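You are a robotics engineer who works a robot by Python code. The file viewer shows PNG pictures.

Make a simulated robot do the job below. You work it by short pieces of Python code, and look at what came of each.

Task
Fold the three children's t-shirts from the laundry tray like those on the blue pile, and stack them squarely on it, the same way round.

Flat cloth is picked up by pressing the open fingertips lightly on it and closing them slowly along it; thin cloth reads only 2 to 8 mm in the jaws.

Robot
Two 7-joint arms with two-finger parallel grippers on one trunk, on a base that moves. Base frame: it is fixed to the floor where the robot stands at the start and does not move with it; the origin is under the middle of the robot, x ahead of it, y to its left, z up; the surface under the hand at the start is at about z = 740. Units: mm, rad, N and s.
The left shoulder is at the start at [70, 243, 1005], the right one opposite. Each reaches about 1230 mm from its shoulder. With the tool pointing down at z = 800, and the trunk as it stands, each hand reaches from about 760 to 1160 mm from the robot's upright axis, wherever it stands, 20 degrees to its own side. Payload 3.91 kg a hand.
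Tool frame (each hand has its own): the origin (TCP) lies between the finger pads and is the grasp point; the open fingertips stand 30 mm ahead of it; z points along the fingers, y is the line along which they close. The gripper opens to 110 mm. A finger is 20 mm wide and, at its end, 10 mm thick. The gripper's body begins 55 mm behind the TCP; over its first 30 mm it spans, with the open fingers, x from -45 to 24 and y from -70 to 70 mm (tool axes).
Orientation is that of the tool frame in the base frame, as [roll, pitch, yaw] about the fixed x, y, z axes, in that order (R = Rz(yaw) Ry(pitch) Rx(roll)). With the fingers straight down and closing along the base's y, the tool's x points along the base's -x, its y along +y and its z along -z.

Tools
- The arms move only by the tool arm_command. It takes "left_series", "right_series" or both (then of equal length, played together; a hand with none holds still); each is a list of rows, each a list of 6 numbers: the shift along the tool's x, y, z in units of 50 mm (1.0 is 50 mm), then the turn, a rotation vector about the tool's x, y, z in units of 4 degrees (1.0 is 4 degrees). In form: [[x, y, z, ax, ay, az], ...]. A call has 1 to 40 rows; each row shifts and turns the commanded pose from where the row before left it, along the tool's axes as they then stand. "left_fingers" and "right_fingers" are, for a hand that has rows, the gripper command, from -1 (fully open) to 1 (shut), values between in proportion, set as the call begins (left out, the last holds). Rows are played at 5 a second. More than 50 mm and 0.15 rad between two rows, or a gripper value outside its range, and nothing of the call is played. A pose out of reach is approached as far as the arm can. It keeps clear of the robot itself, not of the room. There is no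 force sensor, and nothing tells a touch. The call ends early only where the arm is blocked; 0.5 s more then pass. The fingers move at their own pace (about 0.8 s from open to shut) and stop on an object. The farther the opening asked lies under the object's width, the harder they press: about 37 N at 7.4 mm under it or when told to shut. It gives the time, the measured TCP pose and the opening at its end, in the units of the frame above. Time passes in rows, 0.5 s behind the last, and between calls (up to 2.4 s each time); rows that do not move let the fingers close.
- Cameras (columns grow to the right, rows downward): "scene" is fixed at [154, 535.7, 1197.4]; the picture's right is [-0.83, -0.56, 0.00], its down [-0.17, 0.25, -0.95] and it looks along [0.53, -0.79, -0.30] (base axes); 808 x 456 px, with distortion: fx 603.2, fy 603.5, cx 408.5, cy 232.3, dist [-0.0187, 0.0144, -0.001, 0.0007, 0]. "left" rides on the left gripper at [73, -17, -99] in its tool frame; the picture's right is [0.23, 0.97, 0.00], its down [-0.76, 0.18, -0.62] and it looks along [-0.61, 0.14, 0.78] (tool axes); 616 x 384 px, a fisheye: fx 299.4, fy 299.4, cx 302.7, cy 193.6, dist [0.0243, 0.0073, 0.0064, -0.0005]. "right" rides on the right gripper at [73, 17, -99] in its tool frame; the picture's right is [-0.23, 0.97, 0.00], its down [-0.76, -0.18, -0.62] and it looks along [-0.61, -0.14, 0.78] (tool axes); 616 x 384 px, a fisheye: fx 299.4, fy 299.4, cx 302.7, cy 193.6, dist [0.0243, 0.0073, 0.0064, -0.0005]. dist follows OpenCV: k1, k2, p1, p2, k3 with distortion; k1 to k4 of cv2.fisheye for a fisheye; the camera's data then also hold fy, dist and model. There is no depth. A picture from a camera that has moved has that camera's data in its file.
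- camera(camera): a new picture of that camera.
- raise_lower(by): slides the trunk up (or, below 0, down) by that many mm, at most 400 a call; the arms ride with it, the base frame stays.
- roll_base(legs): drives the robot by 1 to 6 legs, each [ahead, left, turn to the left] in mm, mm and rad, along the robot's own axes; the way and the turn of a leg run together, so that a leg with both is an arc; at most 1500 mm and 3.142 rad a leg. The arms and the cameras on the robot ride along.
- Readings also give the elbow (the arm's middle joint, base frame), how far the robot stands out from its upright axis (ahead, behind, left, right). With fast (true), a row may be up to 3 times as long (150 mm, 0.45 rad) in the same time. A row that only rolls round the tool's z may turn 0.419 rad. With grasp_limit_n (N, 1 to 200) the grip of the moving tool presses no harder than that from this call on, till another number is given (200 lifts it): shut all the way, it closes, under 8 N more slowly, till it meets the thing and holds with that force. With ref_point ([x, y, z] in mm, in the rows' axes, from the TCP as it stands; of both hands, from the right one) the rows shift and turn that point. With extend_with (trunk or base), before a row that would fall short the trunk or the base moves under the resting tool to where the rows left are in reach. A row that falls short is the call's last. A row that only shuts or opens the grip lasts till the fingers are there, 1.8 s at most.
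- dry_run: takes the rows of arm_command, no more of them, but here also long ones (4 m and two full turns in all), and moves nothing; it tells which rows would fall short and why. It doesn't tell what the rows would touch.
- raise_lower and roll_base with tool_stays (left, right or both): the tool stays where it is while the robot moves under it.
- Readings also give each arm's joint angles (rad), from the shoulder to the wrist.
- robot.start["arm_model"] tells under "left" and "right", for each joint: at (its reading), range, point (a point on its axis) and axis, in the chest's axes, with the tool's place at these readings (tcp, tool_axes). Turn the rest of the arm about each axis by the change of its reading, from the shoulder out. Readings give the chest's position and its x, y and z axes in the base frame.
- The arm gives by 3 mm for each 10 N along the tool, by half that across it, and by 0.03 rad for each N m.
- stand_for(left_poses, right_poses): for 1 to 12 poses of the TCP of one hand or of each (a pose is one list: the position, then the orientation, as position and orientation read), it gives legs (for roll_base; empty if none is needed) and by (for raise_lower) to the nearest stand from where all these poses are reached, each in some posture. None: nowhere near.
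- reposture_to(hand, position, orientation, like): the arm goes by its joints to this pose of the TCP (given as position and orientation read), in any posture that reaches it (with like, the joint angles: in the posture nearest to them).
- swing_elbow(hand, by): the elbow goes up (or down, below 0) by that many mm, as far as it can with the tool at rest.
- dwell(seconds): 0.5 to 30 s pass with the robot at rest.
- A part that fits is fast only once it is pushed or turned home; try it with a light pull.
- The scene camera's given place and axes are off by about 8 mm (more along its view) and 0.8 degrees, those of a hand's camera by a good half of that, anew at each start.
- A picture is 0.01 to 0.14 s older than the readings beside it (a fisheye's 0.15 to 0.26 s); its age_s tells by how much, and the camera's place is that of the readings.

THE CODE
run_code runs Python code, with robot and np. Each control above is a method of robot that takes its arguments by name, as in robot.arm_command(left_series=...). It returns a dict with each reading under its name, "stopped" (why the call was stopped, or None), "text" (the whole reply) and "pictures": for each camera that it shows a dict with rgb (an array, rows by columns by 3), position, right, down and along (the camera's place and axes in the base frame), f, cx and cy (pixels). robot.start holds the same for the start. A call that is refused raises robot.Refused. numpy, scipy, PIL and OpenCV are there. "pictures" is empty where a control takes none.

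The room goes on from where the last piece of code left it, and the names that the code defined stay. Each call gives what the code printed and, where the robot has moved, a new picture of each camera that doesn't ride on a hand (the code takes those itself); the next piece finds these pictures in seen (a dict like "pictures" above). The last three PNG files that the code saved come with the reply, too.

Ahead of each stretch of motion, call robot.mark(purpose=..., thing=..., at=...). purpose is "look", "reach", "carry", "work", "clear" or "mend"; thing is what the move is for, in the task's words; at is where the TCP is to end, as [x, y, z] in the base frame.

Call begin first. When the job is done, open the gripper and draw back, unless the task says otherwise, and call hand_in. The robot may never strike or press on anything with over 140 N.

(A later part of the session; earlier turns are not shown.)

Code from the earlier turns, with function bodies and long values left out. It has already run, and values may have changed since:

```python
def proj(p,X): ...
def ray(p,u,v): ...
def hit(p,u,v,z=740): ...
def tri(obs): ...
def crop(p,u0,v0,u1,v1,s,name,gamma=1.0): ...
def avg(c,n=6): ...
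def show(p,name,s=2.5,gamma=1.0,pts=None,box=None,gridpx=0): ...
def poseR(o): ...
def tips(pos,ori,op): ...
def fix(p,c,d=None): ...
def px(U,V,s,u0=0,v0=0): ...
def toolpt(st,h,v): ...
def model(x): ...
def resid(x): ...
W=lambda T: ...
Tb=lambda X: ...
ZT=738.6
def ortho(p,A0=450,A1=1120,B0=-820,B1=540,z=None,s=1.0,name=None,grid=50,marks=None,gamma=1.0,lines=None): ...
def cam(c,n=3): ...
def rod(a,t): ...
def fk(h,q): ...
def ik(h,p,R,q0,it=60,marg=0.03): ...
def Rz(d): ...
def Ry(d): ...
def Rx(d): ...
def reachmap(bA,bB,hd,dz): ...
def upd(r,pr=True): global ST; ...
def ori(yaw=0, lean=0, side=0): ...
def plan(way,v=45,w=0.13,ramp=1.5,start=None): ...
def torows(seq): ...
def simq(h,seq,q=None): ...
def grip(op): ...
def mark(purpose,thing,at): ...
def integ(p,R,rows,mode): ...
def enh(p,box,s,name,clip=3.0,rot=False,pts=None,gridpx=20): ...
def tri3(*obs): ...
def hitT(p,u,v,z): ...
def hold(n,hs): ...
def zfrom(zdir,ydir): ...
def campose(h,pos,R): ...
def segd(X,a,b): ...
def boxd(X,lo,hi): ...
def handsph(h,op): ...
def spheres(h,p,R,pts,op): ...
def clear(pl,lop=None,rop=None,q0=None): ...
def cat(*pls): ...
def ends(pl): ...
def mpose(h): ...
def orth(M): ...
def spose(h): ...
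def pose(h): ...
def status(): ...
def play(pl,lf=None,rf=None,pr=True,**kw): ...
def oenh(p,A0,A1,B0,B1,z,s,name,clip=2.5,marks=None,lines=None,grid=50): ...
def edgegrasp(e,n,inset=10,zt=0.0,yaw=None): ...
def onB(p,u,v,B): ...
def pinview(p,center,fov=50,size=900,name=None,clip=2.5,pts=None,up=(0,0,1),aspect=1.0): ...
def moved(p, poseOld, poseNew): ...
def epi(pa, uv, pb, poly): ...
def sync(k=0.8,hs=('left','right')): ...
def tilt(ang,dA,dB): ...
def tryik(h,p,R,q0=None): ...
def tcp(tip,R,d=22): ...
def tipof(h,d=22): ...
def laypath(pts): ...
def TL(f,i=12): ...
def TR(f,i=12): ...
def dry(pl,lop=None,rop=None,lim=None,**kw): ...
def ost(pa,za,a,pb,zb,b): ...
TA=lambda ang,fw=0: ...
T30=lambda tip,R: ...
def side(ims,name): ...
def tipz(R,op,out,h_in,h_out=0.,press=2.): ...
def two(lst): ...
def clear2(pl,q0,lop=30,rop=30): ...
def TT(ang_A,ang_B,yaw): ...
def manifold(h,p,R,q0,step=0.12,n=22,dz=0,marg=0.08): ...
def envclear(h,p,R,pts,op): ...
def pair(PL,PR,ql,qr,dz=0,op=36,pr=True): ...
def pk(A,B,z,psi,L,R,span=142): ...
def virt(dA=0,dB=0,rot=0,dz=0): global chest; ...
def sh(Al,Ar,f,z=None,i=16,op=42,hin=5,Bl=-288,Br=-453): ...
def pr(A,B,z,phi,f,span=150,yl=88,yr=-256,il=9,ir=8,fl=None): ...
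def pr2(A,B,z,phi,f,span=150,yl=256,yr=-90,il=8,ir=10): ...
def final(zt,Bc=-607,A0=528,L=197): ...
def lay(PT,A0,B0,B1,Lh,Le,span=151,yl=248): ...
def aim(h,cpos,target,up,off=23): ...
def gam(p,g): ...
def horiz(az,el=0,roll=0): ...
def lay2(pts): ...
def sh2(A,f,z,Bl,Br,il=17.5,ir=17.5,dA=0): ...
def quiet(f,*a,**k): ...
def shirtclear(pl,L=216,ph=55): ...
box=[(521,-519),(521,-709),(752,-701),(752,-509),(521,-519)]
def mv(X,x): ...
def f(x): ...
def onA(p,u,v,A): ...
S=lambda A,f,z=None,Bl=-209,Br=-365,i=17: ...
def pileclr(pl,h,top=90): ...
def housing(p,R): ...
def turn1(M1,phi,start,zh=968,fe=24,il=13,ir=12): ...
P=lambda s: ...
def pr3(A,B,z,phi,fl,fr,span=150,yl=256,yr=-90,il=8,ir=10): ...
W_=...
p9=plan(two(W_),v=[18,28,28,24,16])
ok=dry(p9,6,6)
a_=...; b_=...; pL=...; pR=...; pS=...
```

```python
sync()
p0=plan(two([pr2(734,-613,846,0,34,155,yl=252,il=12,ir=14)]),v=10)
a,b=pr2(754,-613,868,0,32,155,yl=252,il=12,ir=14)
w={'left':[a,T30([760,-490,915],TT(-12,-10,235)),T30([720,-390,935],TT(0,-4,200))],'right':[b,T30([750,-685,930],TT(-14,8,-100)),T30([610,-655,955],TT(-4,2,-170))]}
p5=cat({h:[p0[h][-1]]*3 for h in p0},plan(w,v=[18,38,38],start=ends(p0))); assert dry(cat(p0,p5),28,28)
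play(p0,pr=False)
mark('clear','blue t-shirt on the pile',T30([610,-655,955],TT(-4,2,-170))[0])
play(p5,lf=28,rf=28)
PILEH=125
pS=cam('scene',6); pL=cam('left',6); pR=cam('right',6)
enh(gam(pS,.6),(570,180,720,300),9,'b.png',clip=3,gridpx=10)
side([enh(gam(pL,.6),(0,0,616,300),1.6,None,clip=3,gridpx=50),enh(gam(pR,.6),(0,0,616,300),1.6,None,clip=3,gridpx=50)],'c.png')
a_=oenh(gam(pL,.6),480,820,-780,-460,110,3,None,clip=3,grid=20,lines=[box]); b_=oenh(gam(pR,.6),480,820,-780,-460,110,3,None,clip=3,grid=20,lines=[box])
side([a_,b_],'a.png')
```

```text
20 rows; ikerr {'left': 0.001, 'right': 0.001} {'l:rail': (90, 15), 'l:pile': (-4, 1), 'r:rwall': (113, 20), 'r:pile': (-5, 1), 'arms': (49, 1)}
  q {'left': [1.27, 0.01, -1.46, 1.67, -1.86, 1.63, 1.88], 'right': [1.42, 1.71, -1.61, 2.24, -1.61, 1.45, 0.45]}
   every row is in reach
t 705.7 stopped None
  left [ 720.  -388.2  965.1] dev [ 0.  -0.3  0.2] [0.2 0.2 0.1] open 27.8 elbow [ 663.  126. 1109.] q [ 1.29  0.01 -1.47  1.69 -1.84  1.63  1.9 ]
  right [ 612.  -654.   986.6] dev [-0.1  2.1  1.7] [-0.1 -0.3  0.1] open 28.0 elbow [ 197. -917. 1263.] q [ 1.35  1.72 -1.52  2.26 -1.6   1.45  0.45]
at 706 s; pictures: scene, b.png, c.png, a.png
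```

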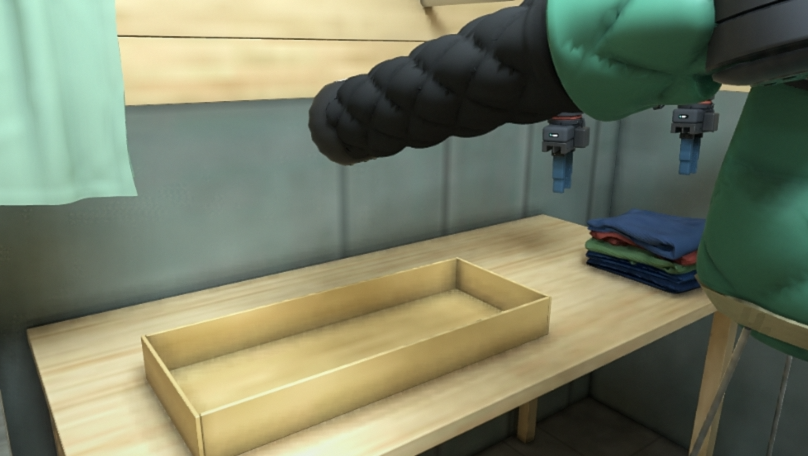

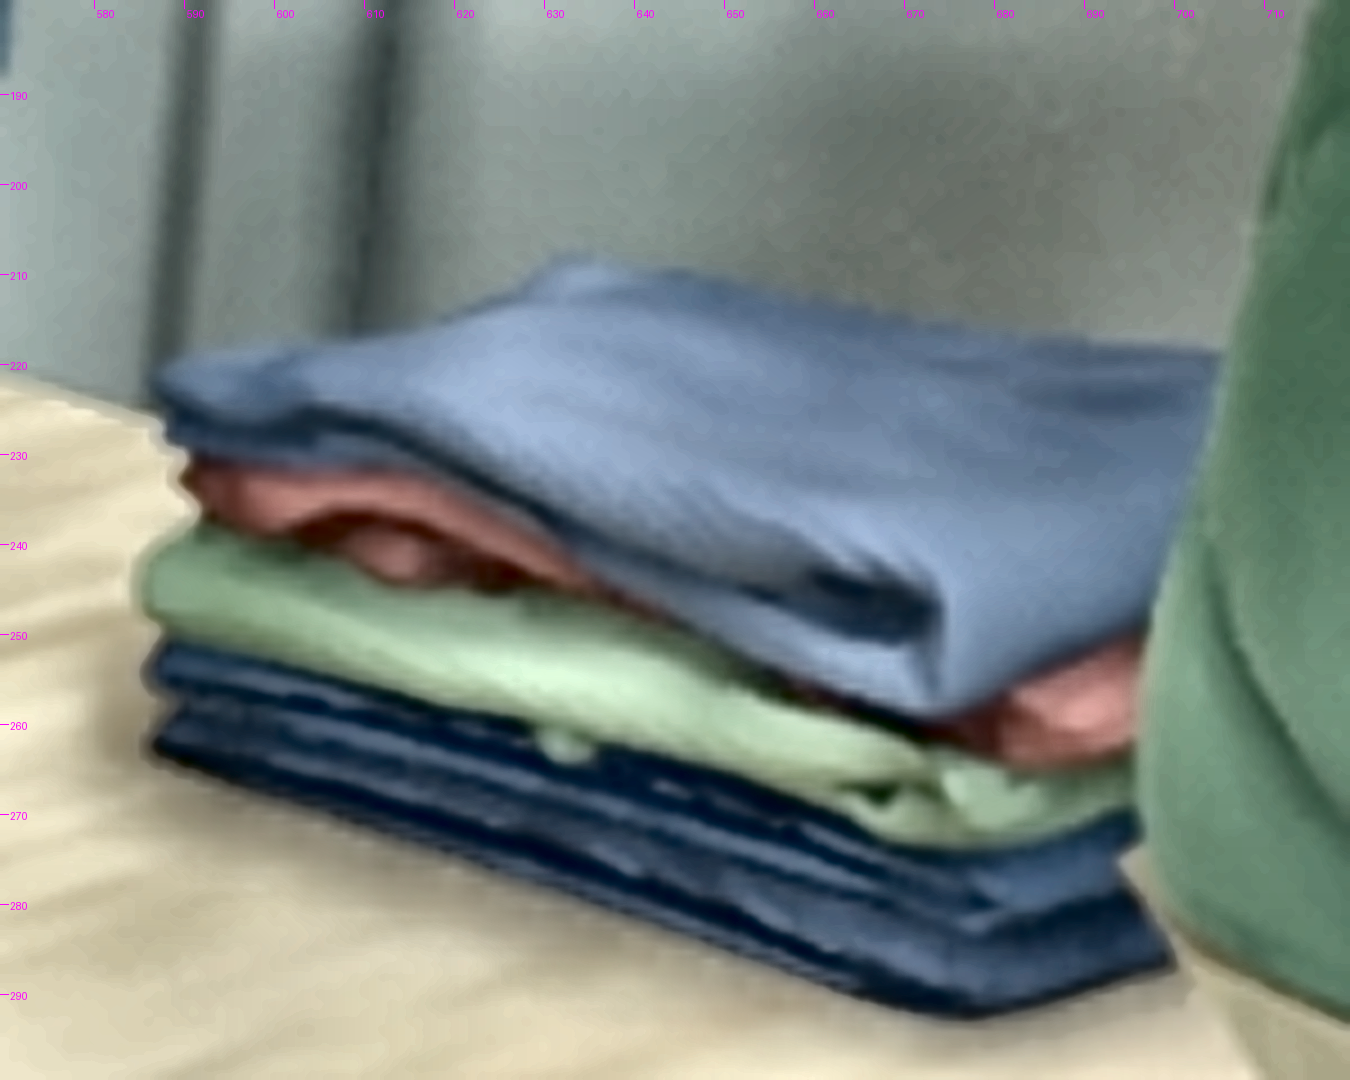

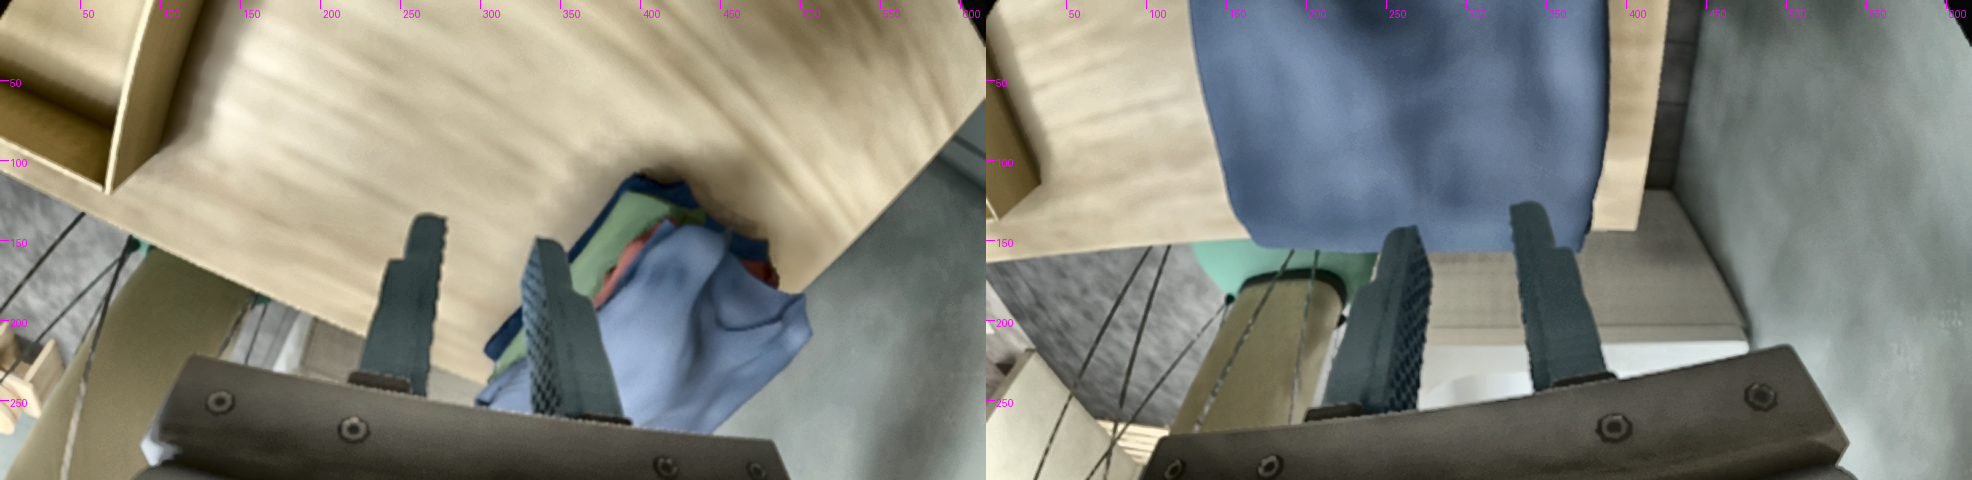

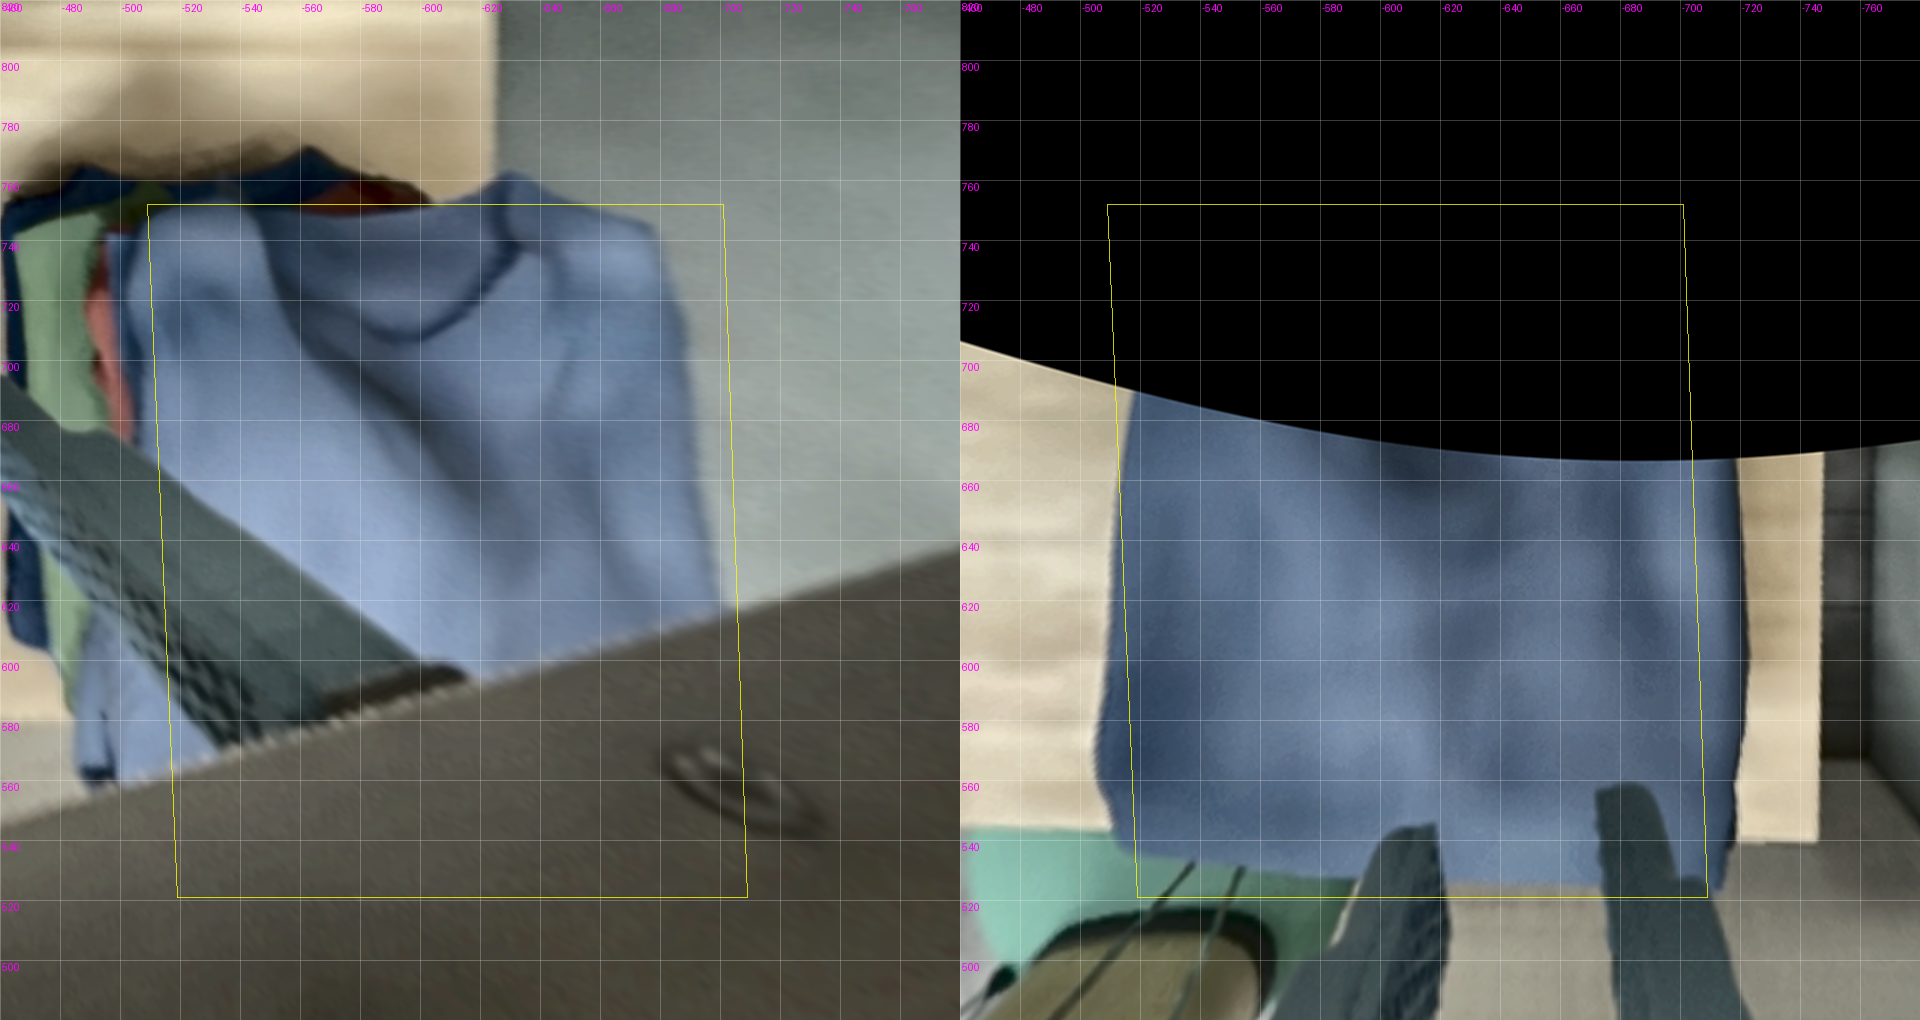

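```python
sync(hs=('right',))
Rp=ori(-177)
p=plan({'right':[T30([570,-666,895],Rp),T30([562,-668,855],Rp),T30([561,-668,ZT+71],Rp)]},v=[30,22,14]); assert dry(p,28,52)
mark('work','blue t-shirt, pat its fold flat',T30([561,-668,ZT+71],Rp)[0])
play(p,rf=52)
p=plan({'right':[T30([562,-666,862],Rp),T30([566,-620,885],Rp),T30([567,-580,872],Rp),T30([566,-577,845],Rp),T30([566,-577,ZT+69],Rp)]},v=[25,30,30,22,14]); assert dry(p,28,52)
mark('work','blue t-shirt, pat its fold flat',T30([566,-577,ZT+69],Rp)[0])
play(p)
p=plan({'right':[T30([568,-578,865],Rp),T30([640,-605,950],Rp)]},v=[25,32]); assert dry(p,28,52)
mark('clear','blue t-shirt on the pile',T30([640,-605,950],Rp)[0])
play(p)
pS=cam('scene',6); pL=cam('left',6); pR=cam('right',6)
enh(gam(pS,.6),(570,180,720,300),9,'b.png',clip=3,gridpx=10)
side([enh(gam(pL,.6),(0,0,616,300),1.6,None,clip=3,gridpx=50),enh(gam(pR,.6),(0,0,616,300),1.6,None,clip=3,gridpx=50)],'c.png')
a_=oenh(gam(pL,.6),480,820,-780,-460,105,3,None,clip=3,grid=20,lines=[box]); b_=oenh(gam(pR,.6),480,820,-780,-460,95,3,None,clip=3,grid=20,lines=[box])
side([a_,b_],'a.png')
```

```text
10 rows; ikerr {'left': 0.0, 'right': 0.001} {'r:rwall': (114, 9), 'r:pile': (-11, 8)}
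  q {'right': [1.19, 1.72, -1.75, 2.24, -1.89, 1.12, 0.64]}
   every row is in reach
t 707.9 stopped None
  left [ 720.1 -387.7  965.2] dev [0.1 0.2 0.3] [0.2 0.2 0.1] open 27.8 elbow [ 668.  128. 1106.] q [ 1.3   0.01 -1.46  1.69 -1.83  1.63  1.9 ]
  right [ 560.7 -666.5  840.5] dev [-0.3  1.5  0.9] [0.  0.2 0.1] open 51.7 elbow [ 188. -917. 1262.] q [ 1.2   1.74 -1.74  2.26 -1.89  1.13  0.63]
11 rows; ikerr {'left': 0.0, 'right': 0.001} {'r:rwall': (115, 1), 'r:pile': (-11, 1)}
  q {'right': [1.19, 1.59, -1.74, 2.33, -1.97, 1.18, 0.86]}
   every row is in reach
t 710.7 stopped None
  left [ 719.7 -387.   965.9] dev [-0.3  0.9  1. ] [0.2 0.2 0.1] open 27.8 elbow [ 668.  128. 1106.] q [ 1.3   0.01 -1.46  1.69 -1.84  1.63  1.9 ]
  right [ 567.2 -576.4  841.4] dev [1.2 0.6 3.8] [0.  0.  0.4] open 51.8 elbow [ 252. -915. 1239.] q [ 1.12  1.61 -1.66  2.35 -1.97  1.18  0.86]
8 rows; ikerr {'left': 0.0, 'right': 0.001} {'r:rwall': (117, 4), 'r:pile': (-11, 1)}
  q {'right': [1.29, 1.61, -1.47, 2.26, -1.68, 1.43, 0.7]}
   every row is in reach
t 713.0 stopped None
  left [ 720.  -387.4  965.8] dev [-0.   0.5  0.9] [0.2 0.2 0.1] open 27.8 elbow [ 668.  128. 1106.] q [ 1.3   0.01 -1.46  1.69 -1.84  1.63  1.9 ]
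  right [ 644.5 -603.4  979.8] dev [ 4.5  1.6 -0.2] [0.2 0.3 0.2] open 51.9 elbow [ 251. -910. 1250.] q [ 1.25  1.62 -1.42  2.28 -1.68  1.43  0.71]
at 713 s; pictures: scene, b.png, c.png, a.png
```

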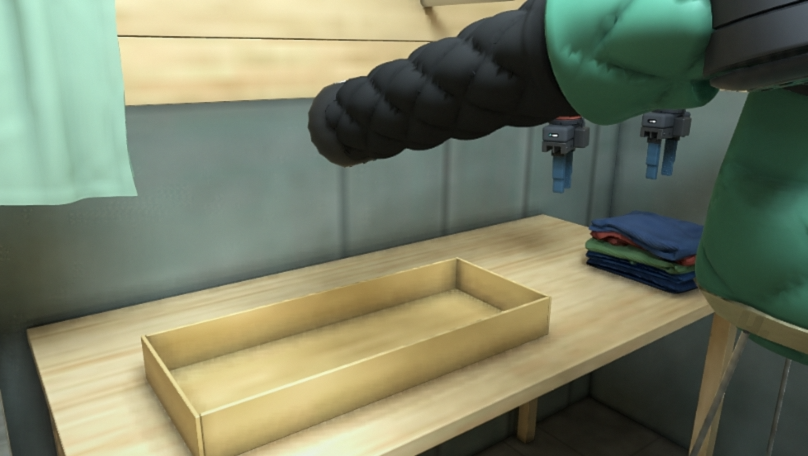

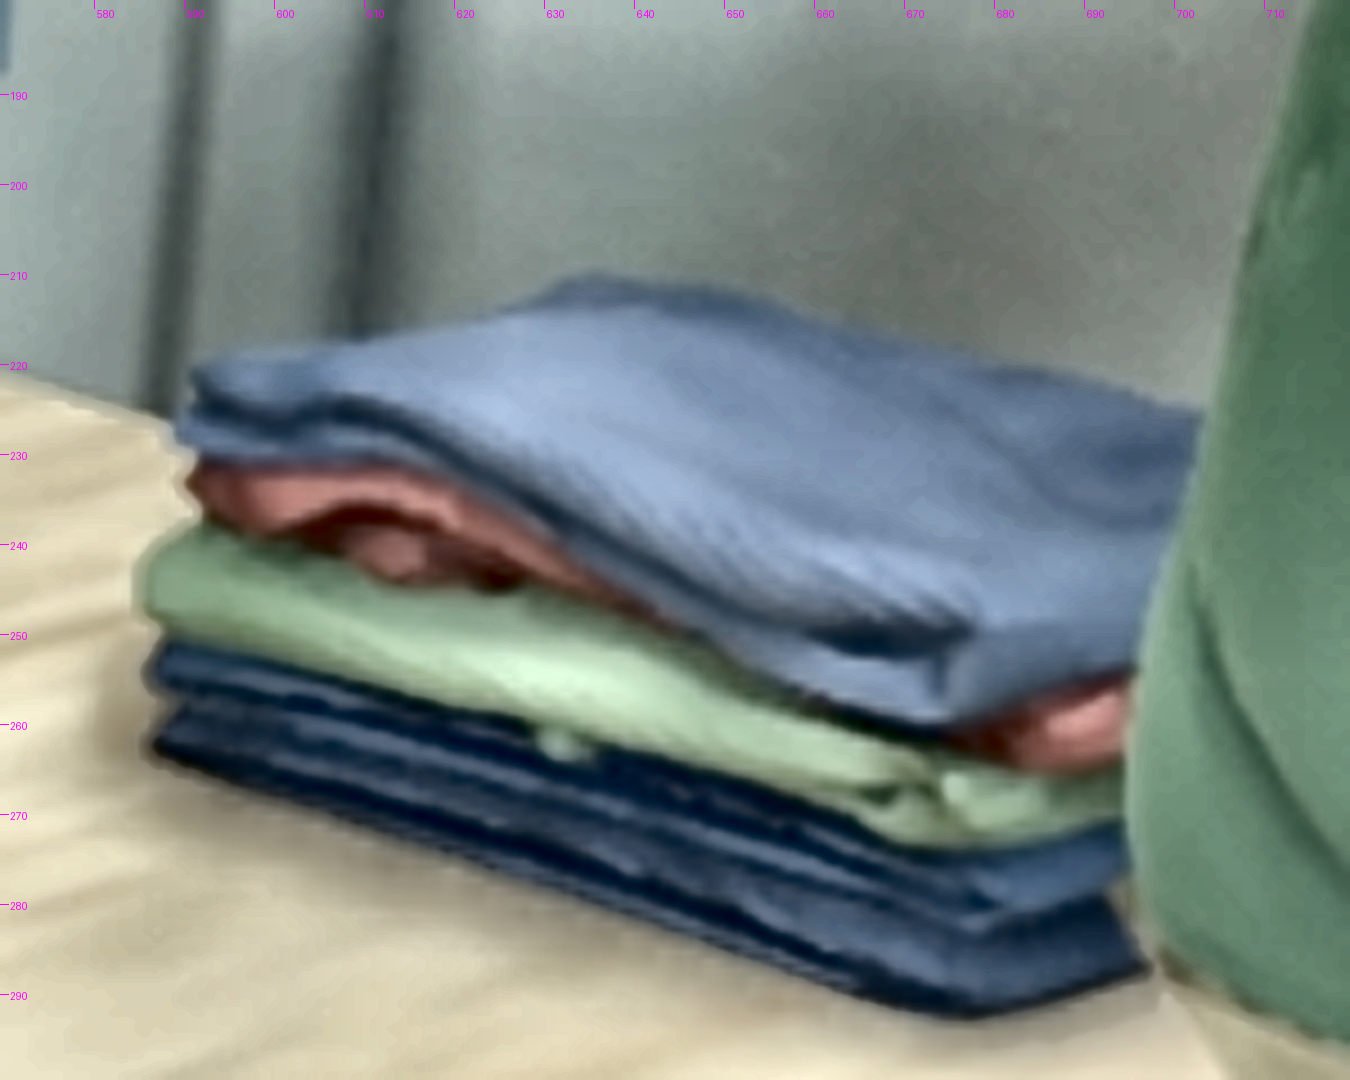

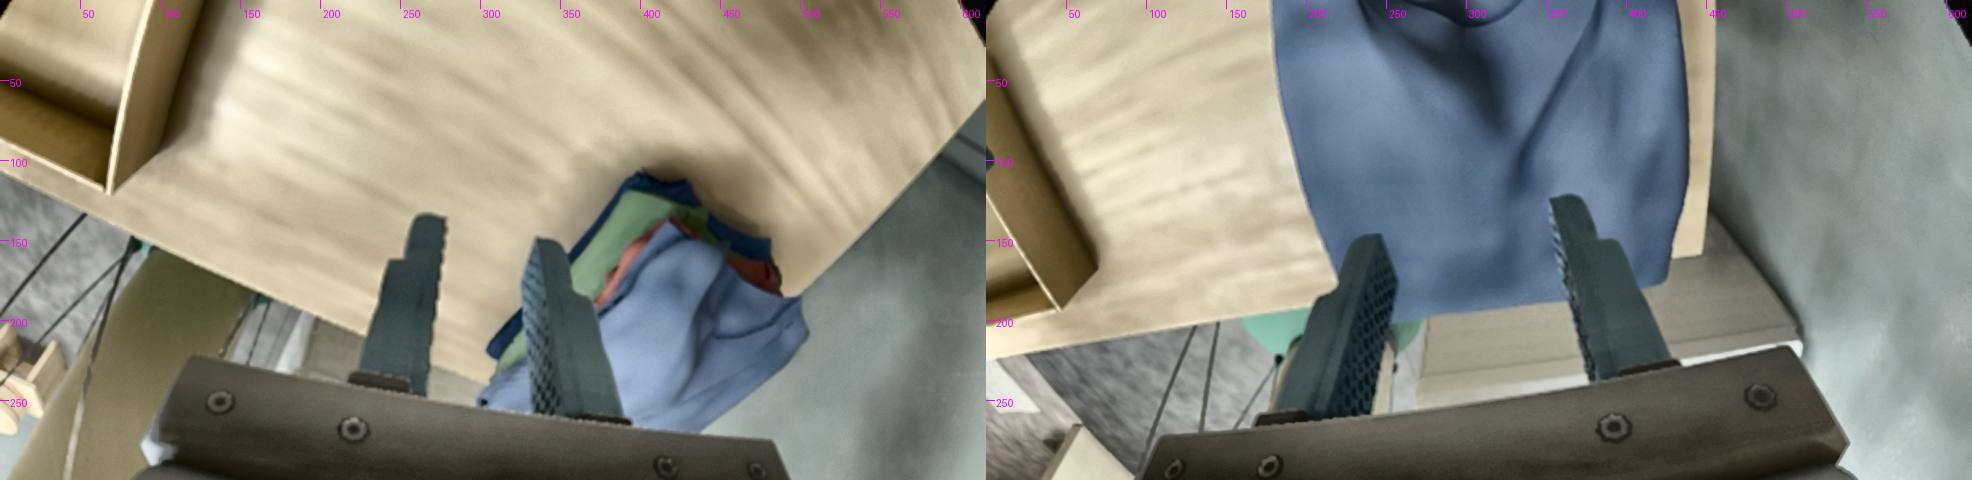

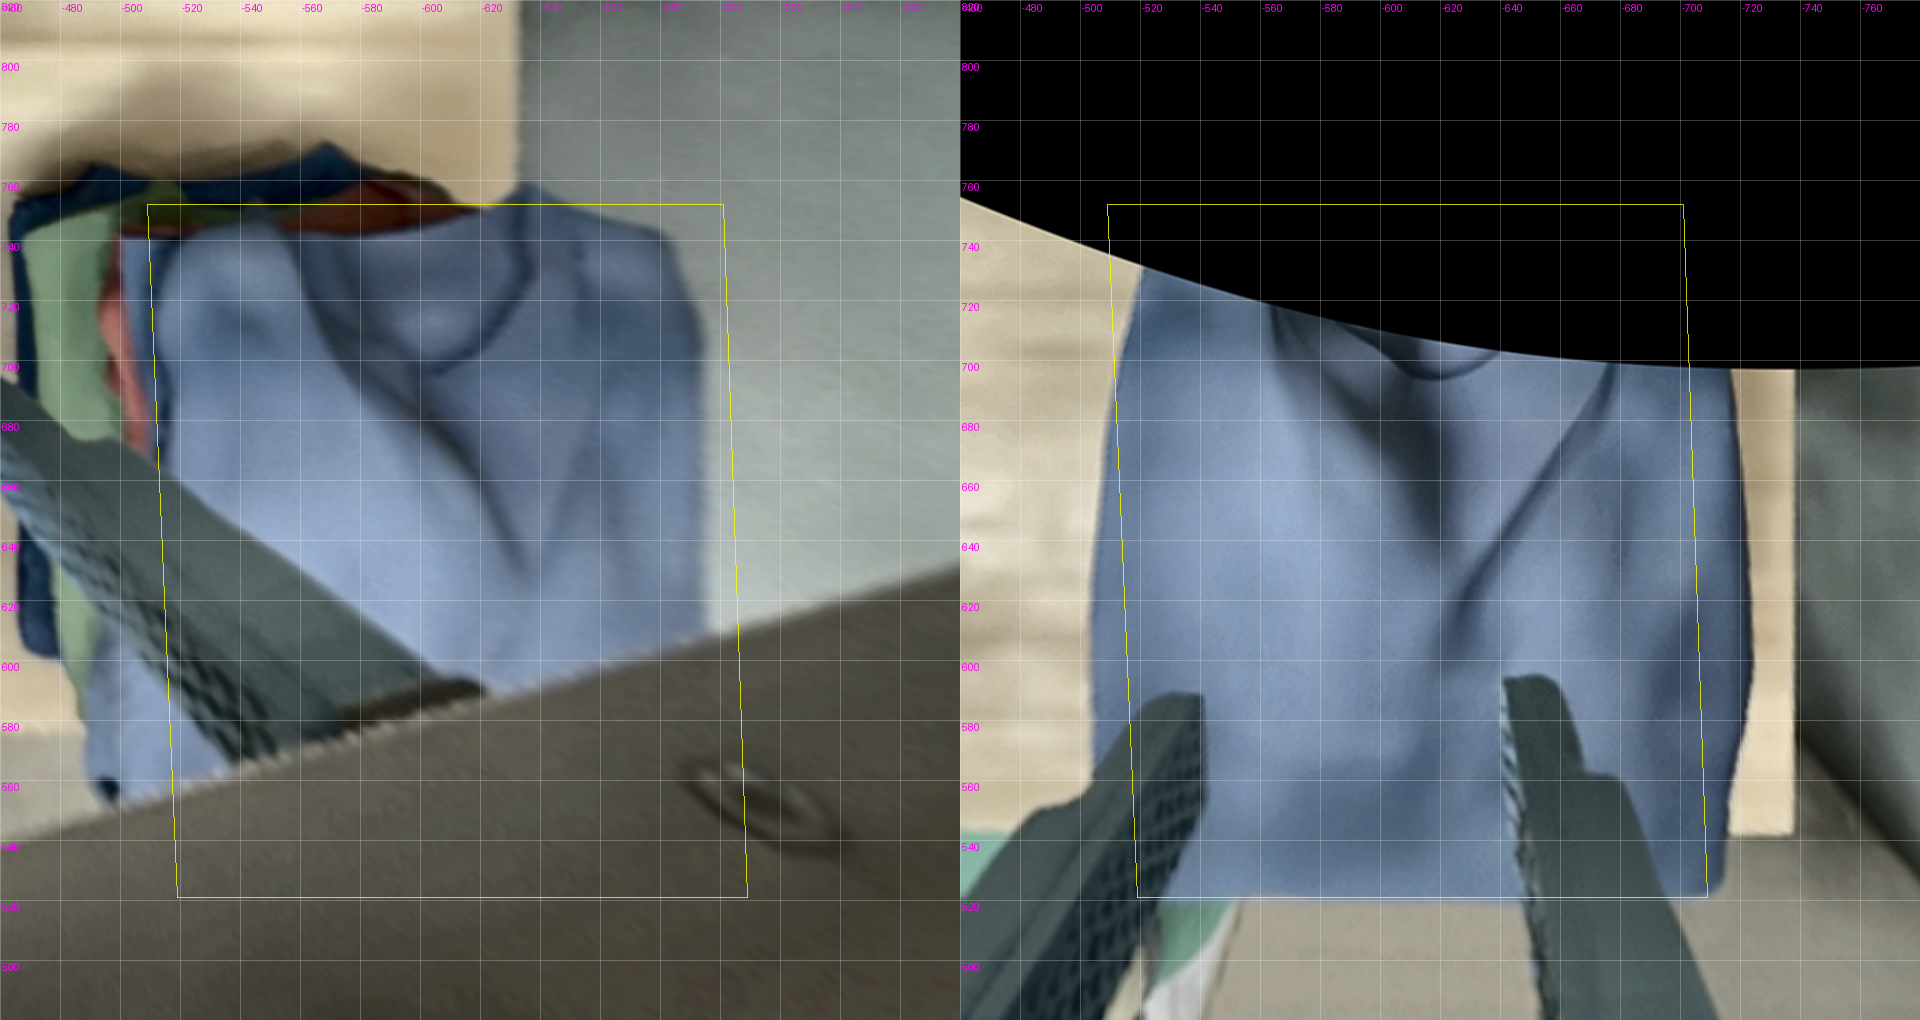

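```python
sync(hs=('right',))
pRa=pR
p=plan({'right':[T30([685,-611,905],Rp),T30([697,-612,865],Rp),T30([697,-612,ZT+90],Rp)]},v=[30,22,12]); assert dry(p,28,92)
mark('work','blue t-shirt, pat its neck end flat',T30([697,-612,ZT+90],Rp)[0])
play(p,rf=92)
pS=cam('scene',4); pL=cam('left',4)
enh(gam(pS,.6),(570,160,720,300),8,'b.png',clip=3,gridpx=10)
```

```text
9 rows; ikerr {'left': 0.0, 'right': 0.0} {'r:pile': (-11, 9)}
  q {'right': [1.14, 1.47, -1.53, 2.08, -1.81, 1.26, 0.69]}
   every row is in reach
t 715.1 stopped None
  left [ 720.  -387.2  965.8] dev [0.  0.7 0.9] [0.2 0.2 0.1] open 27.8 elbow [ 666.  126. 1108.] q [ 1.29  0.01 -1.47  1.69 -1.84  1.62  1.9 ]
  right [ 697.  -610.   859.3] dev [0.  2.  0.7] [-0.2 -0.1  0.1] open 91.5 elbow [ 317. -899. 1220.] q [ 1.1   1.48 -1.49  2.1  -1.82  1.26  0.7 ]
at 716 s; pictures: scene, b.png
```

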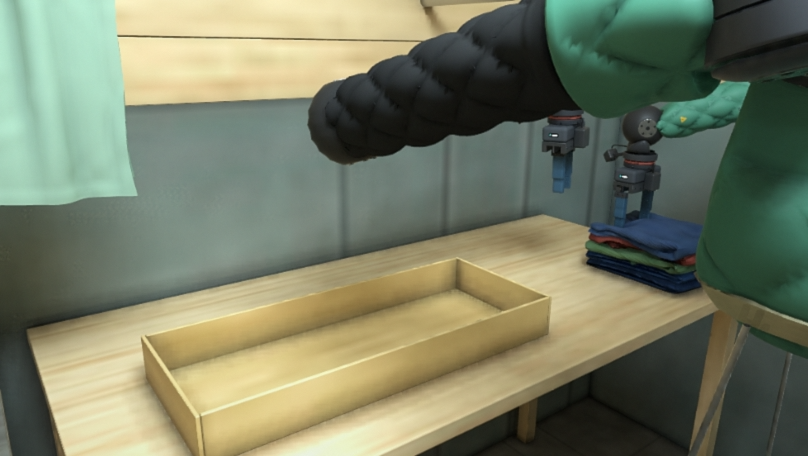

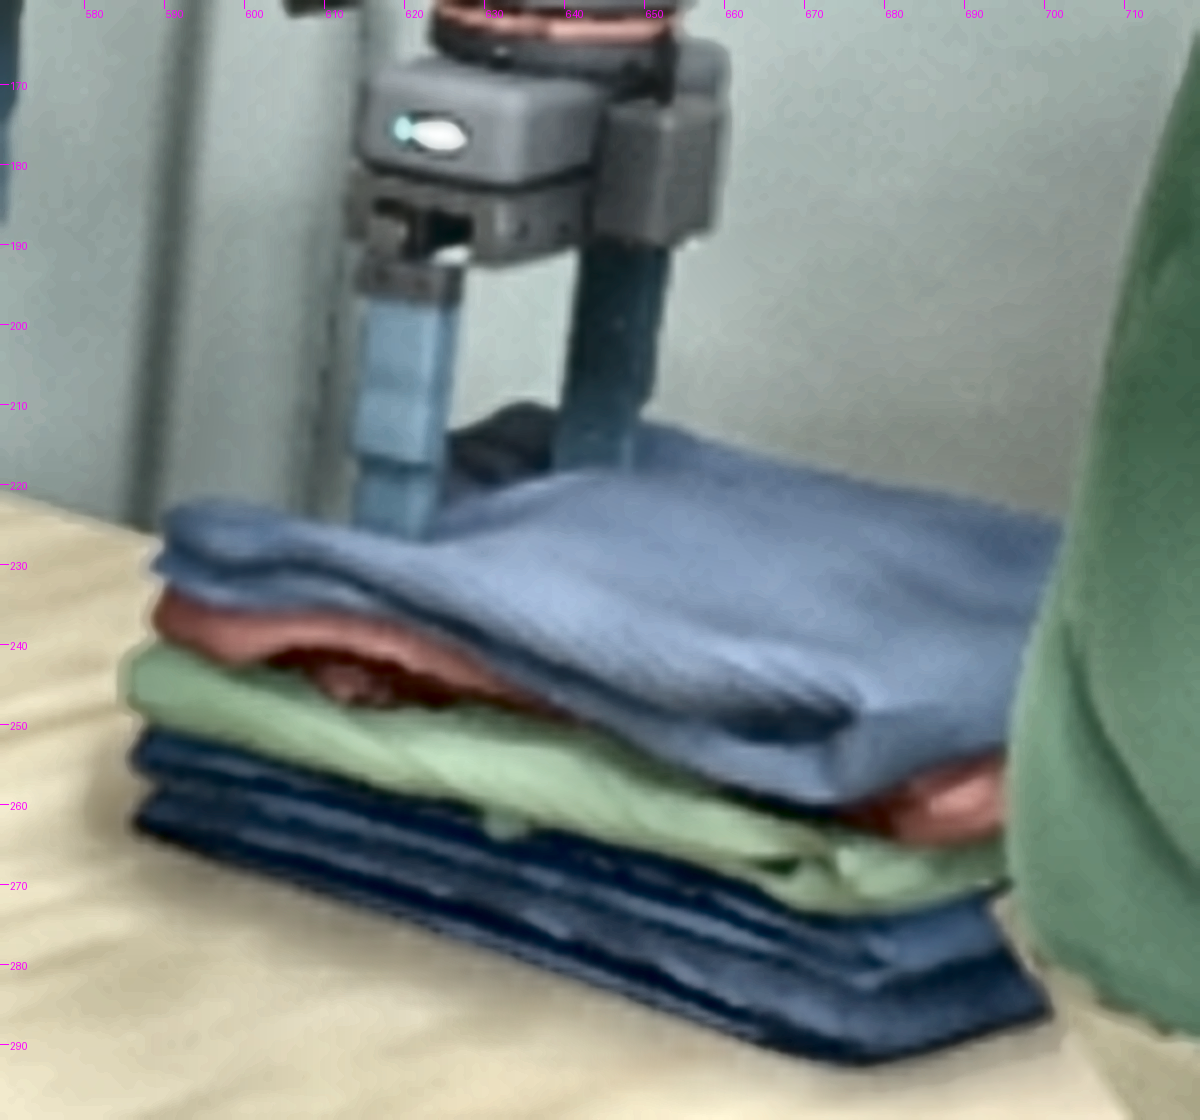

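```python
p=plan({'right':[T30([697,-612,ZT+80],Rp)]},v=8); play(p)
p=plan({'right':[T30([697,-612,870],Rp),T30([712,-622,1030],ori(-178,6))]},v=[25,38]); assert dry(p,28,92)
mark('clear','blue t-shirt on the pile',T30([712,-622,1030],ori(-178,6))[0])
play(p,rf=110)
pS=cam('scene',6); pL=cam('left',6); pR=cam('right',8)
enh(gam(pS,.6),(570,180,720,300),9,'b.png',clip=3,gridpx=10)
side([enh(gam(pL,.6),(260,60,560,300),3,None,clip=3,gridpx=20),enh(gam(pR,.6),(150,0,450,240),3,None,clip=3,gridpx=20)],'c.png')
a_=oenh(gam(pL,.6),480,820,-780,-460,95,3,None,clip=3,grid=20,lines=[box]); b_=oenh(gam(pR,.6),480,820,-780,-460,92,3,None,clip=3,grid=20,lines=[box])
side([a_,b_],'a.png')
```

```text
t 716.6 stopped None
  left [ 720.  -387.2  965.8] dev [-0.   0.8  0.9] [0.2 0.2 0.1] open 27.8 elbow [ 665.  126. 1109.] q [ 1.29  0.01 -1.47  1.69 -1.84  1.62  1.9 ]
  right [ 695.5 -611.9  850. ] dev [-1.5  0.1  1.4] [-0.1 -0.   0.1] open 91.5 elbow [ 316. -899. 1216.] q [ 1.09  1.48 -1.5   2.09 -1.83  1.24  0.7 ]
8 rows; ikerr {'left': 0.0, 'right': 0.001} {'r:pile': (-9, 1)}
  q {'right': [1.31, 1.48, -1.31, 2.07, -1.53, 1.67, 0.65]}
   every row is in reach
t 719.6 stopped None
  left [ 720.  -387.2  965.8] dev [-0.   0.8  0.9] [0.2 0.2 0.1] open 27.8 elbow [ 668.  129. 1111.] q [ 1.29  0.01 -1.47  1.69 -1.85  1.62  1.9 ]
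  right [ 715.5 -618.4 1058.5] dev [ 0.4  3.5 -1.3] [-0.  -0.1 -0.1] open 109.7 elbow [ 314. -902. 1248.] q [ 1.27  1.5  -1.26  2.1  -1.53  1.66  0.66]
at 720 s; pictures: scene, b.png, c.png, a.png
```

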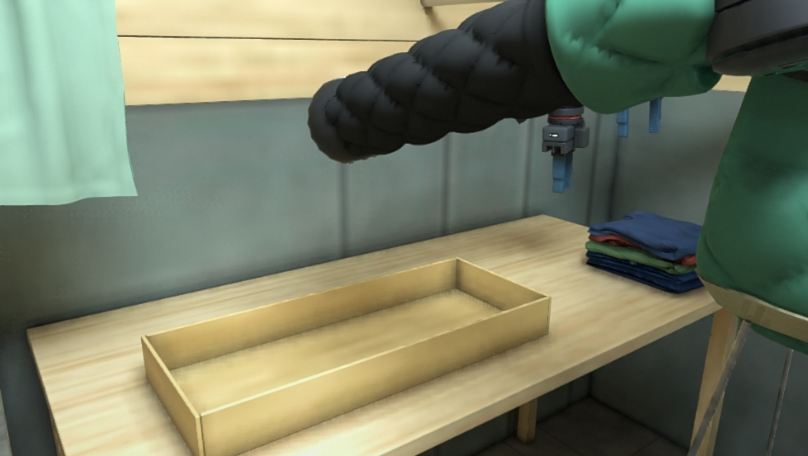

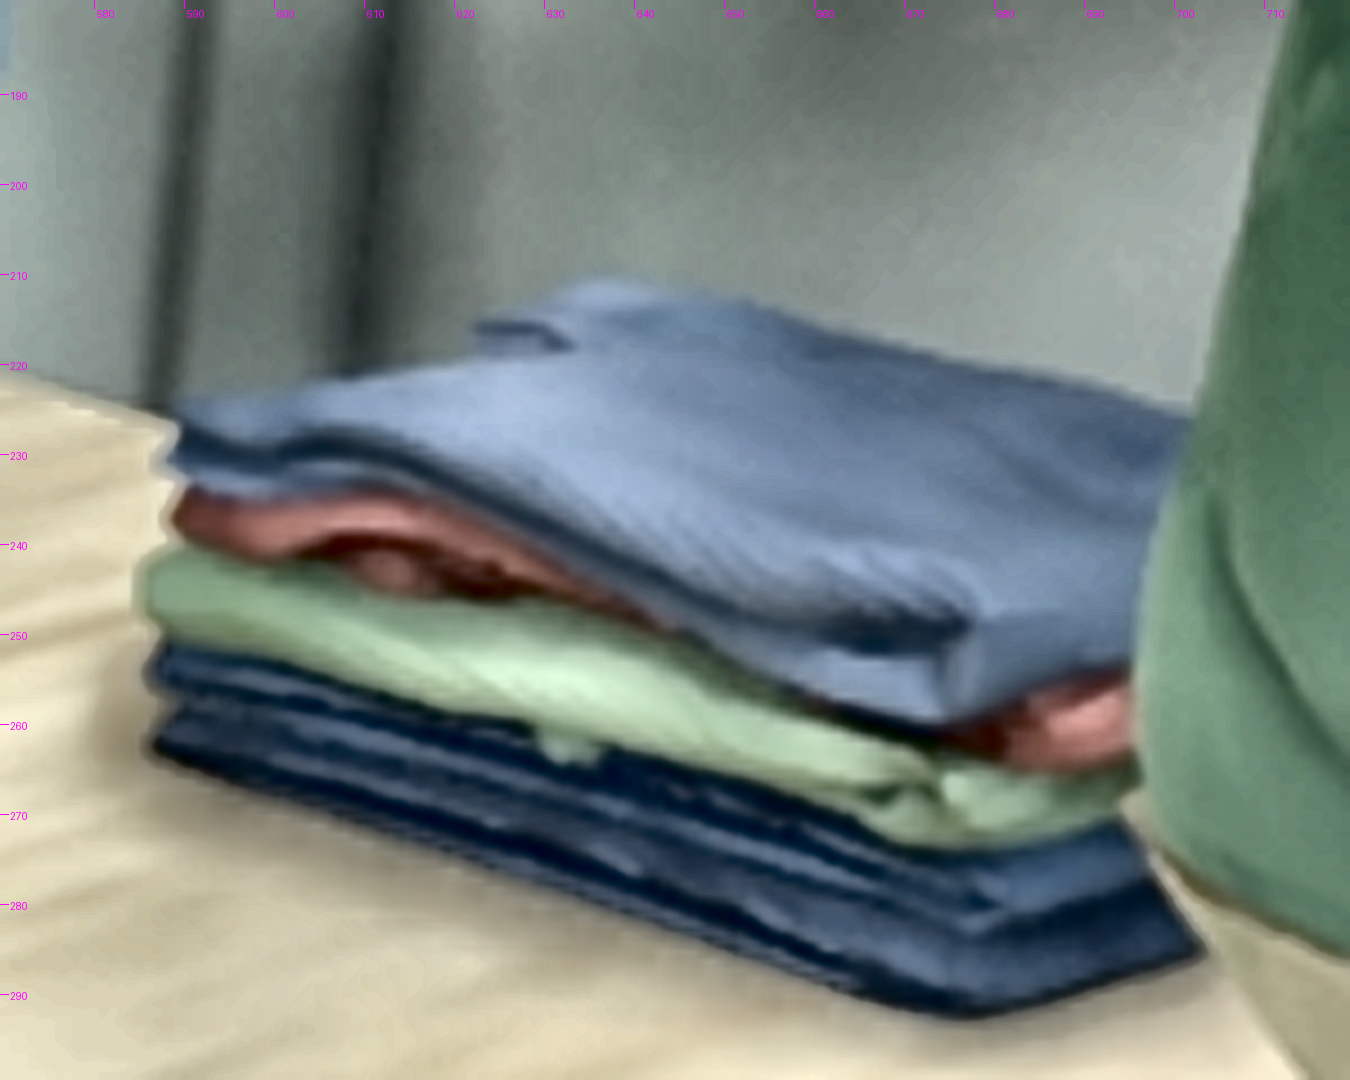

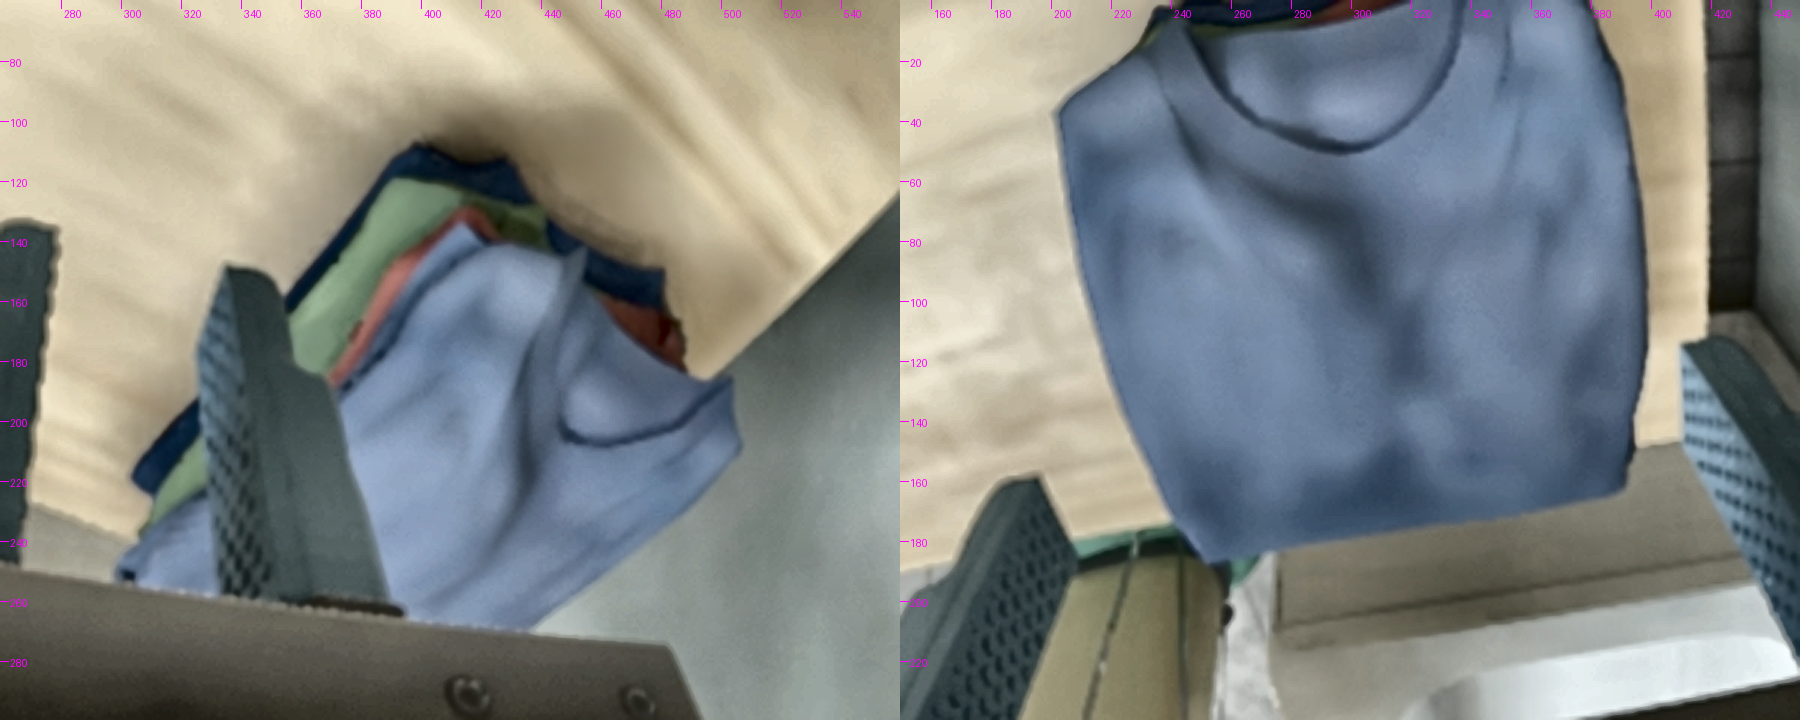

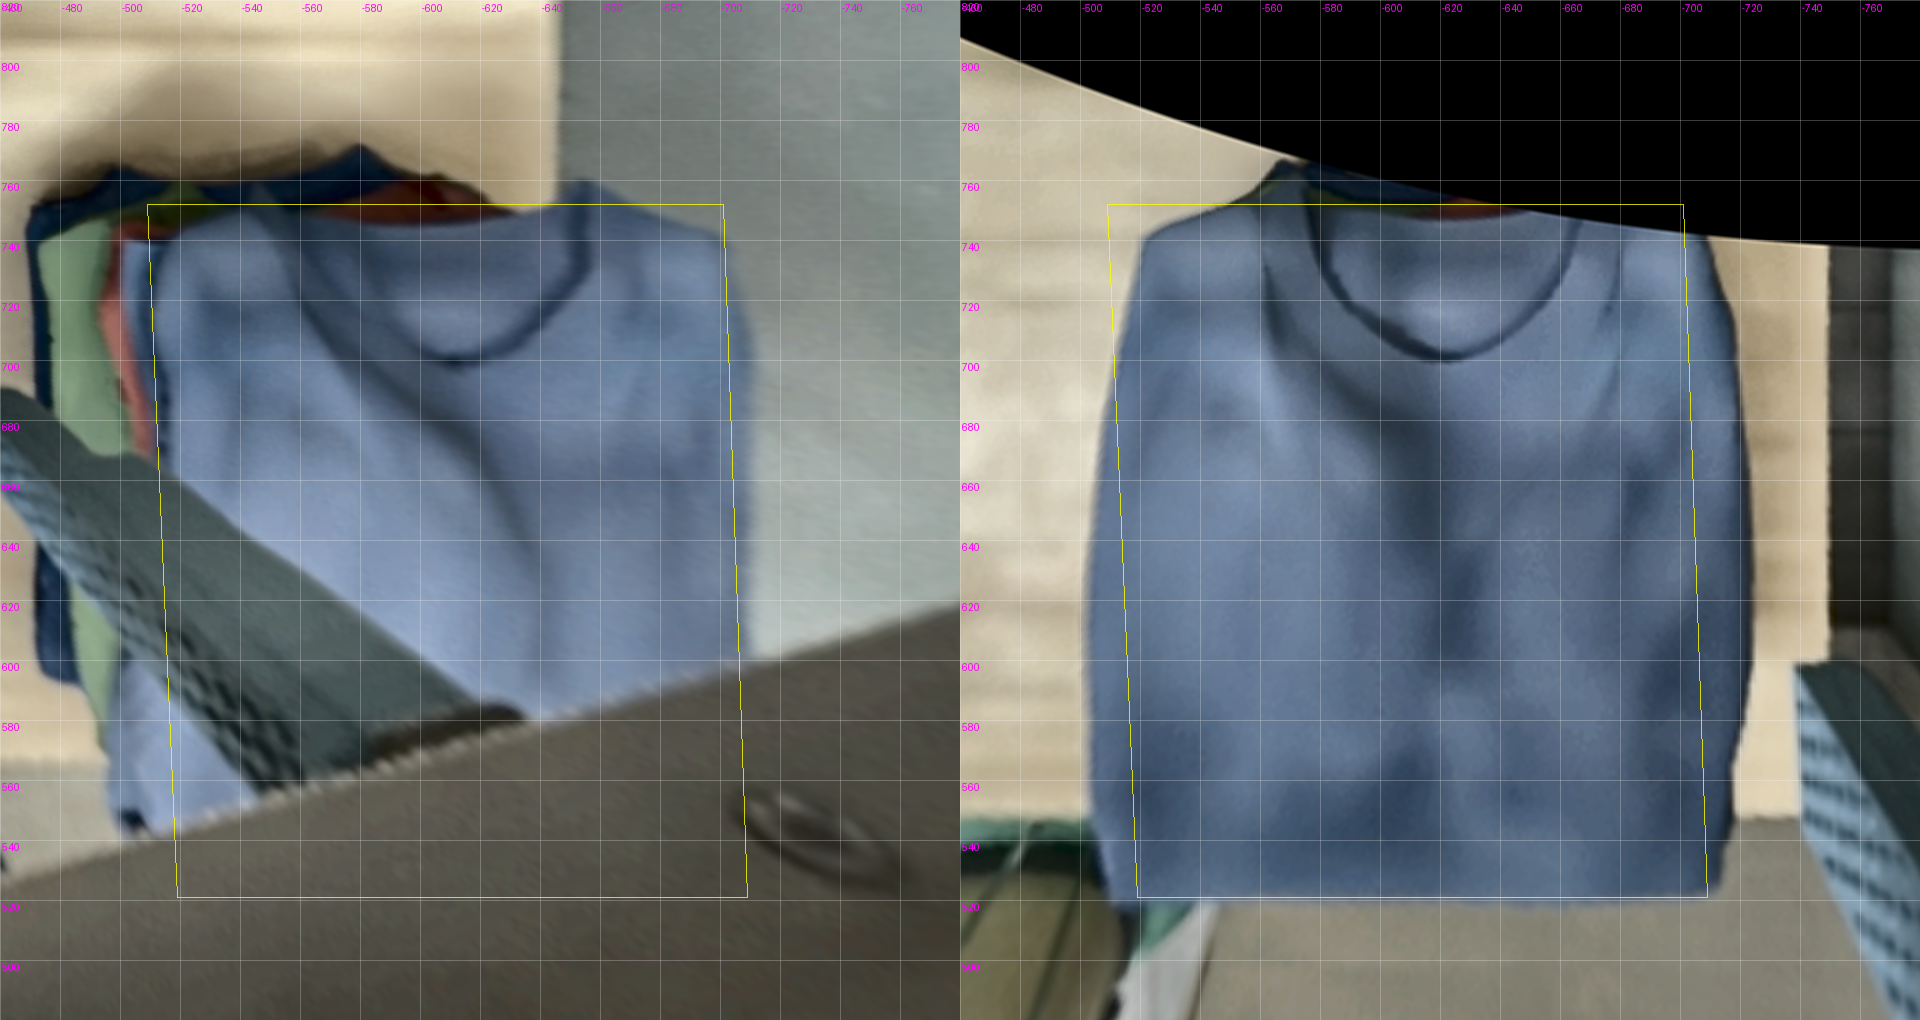

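```python
pL=cam('left',14); pS=cam('scene',14)
enh(gam(pL,.5),(290,95,450,265),6.5,'c.png',clip=4,gridpx=10)
enh(gam(pS,.5),(578,205,708,297),13,'b.png',clip=4,gridpx=5)
print(Tb(pL['position']),Tb(pR['position']))
```

```text
[ 786.889 -336.74  1062.334] [ 795.669 -636.155 1147.715]
at 720 s; pictures: c.png, b.png
```

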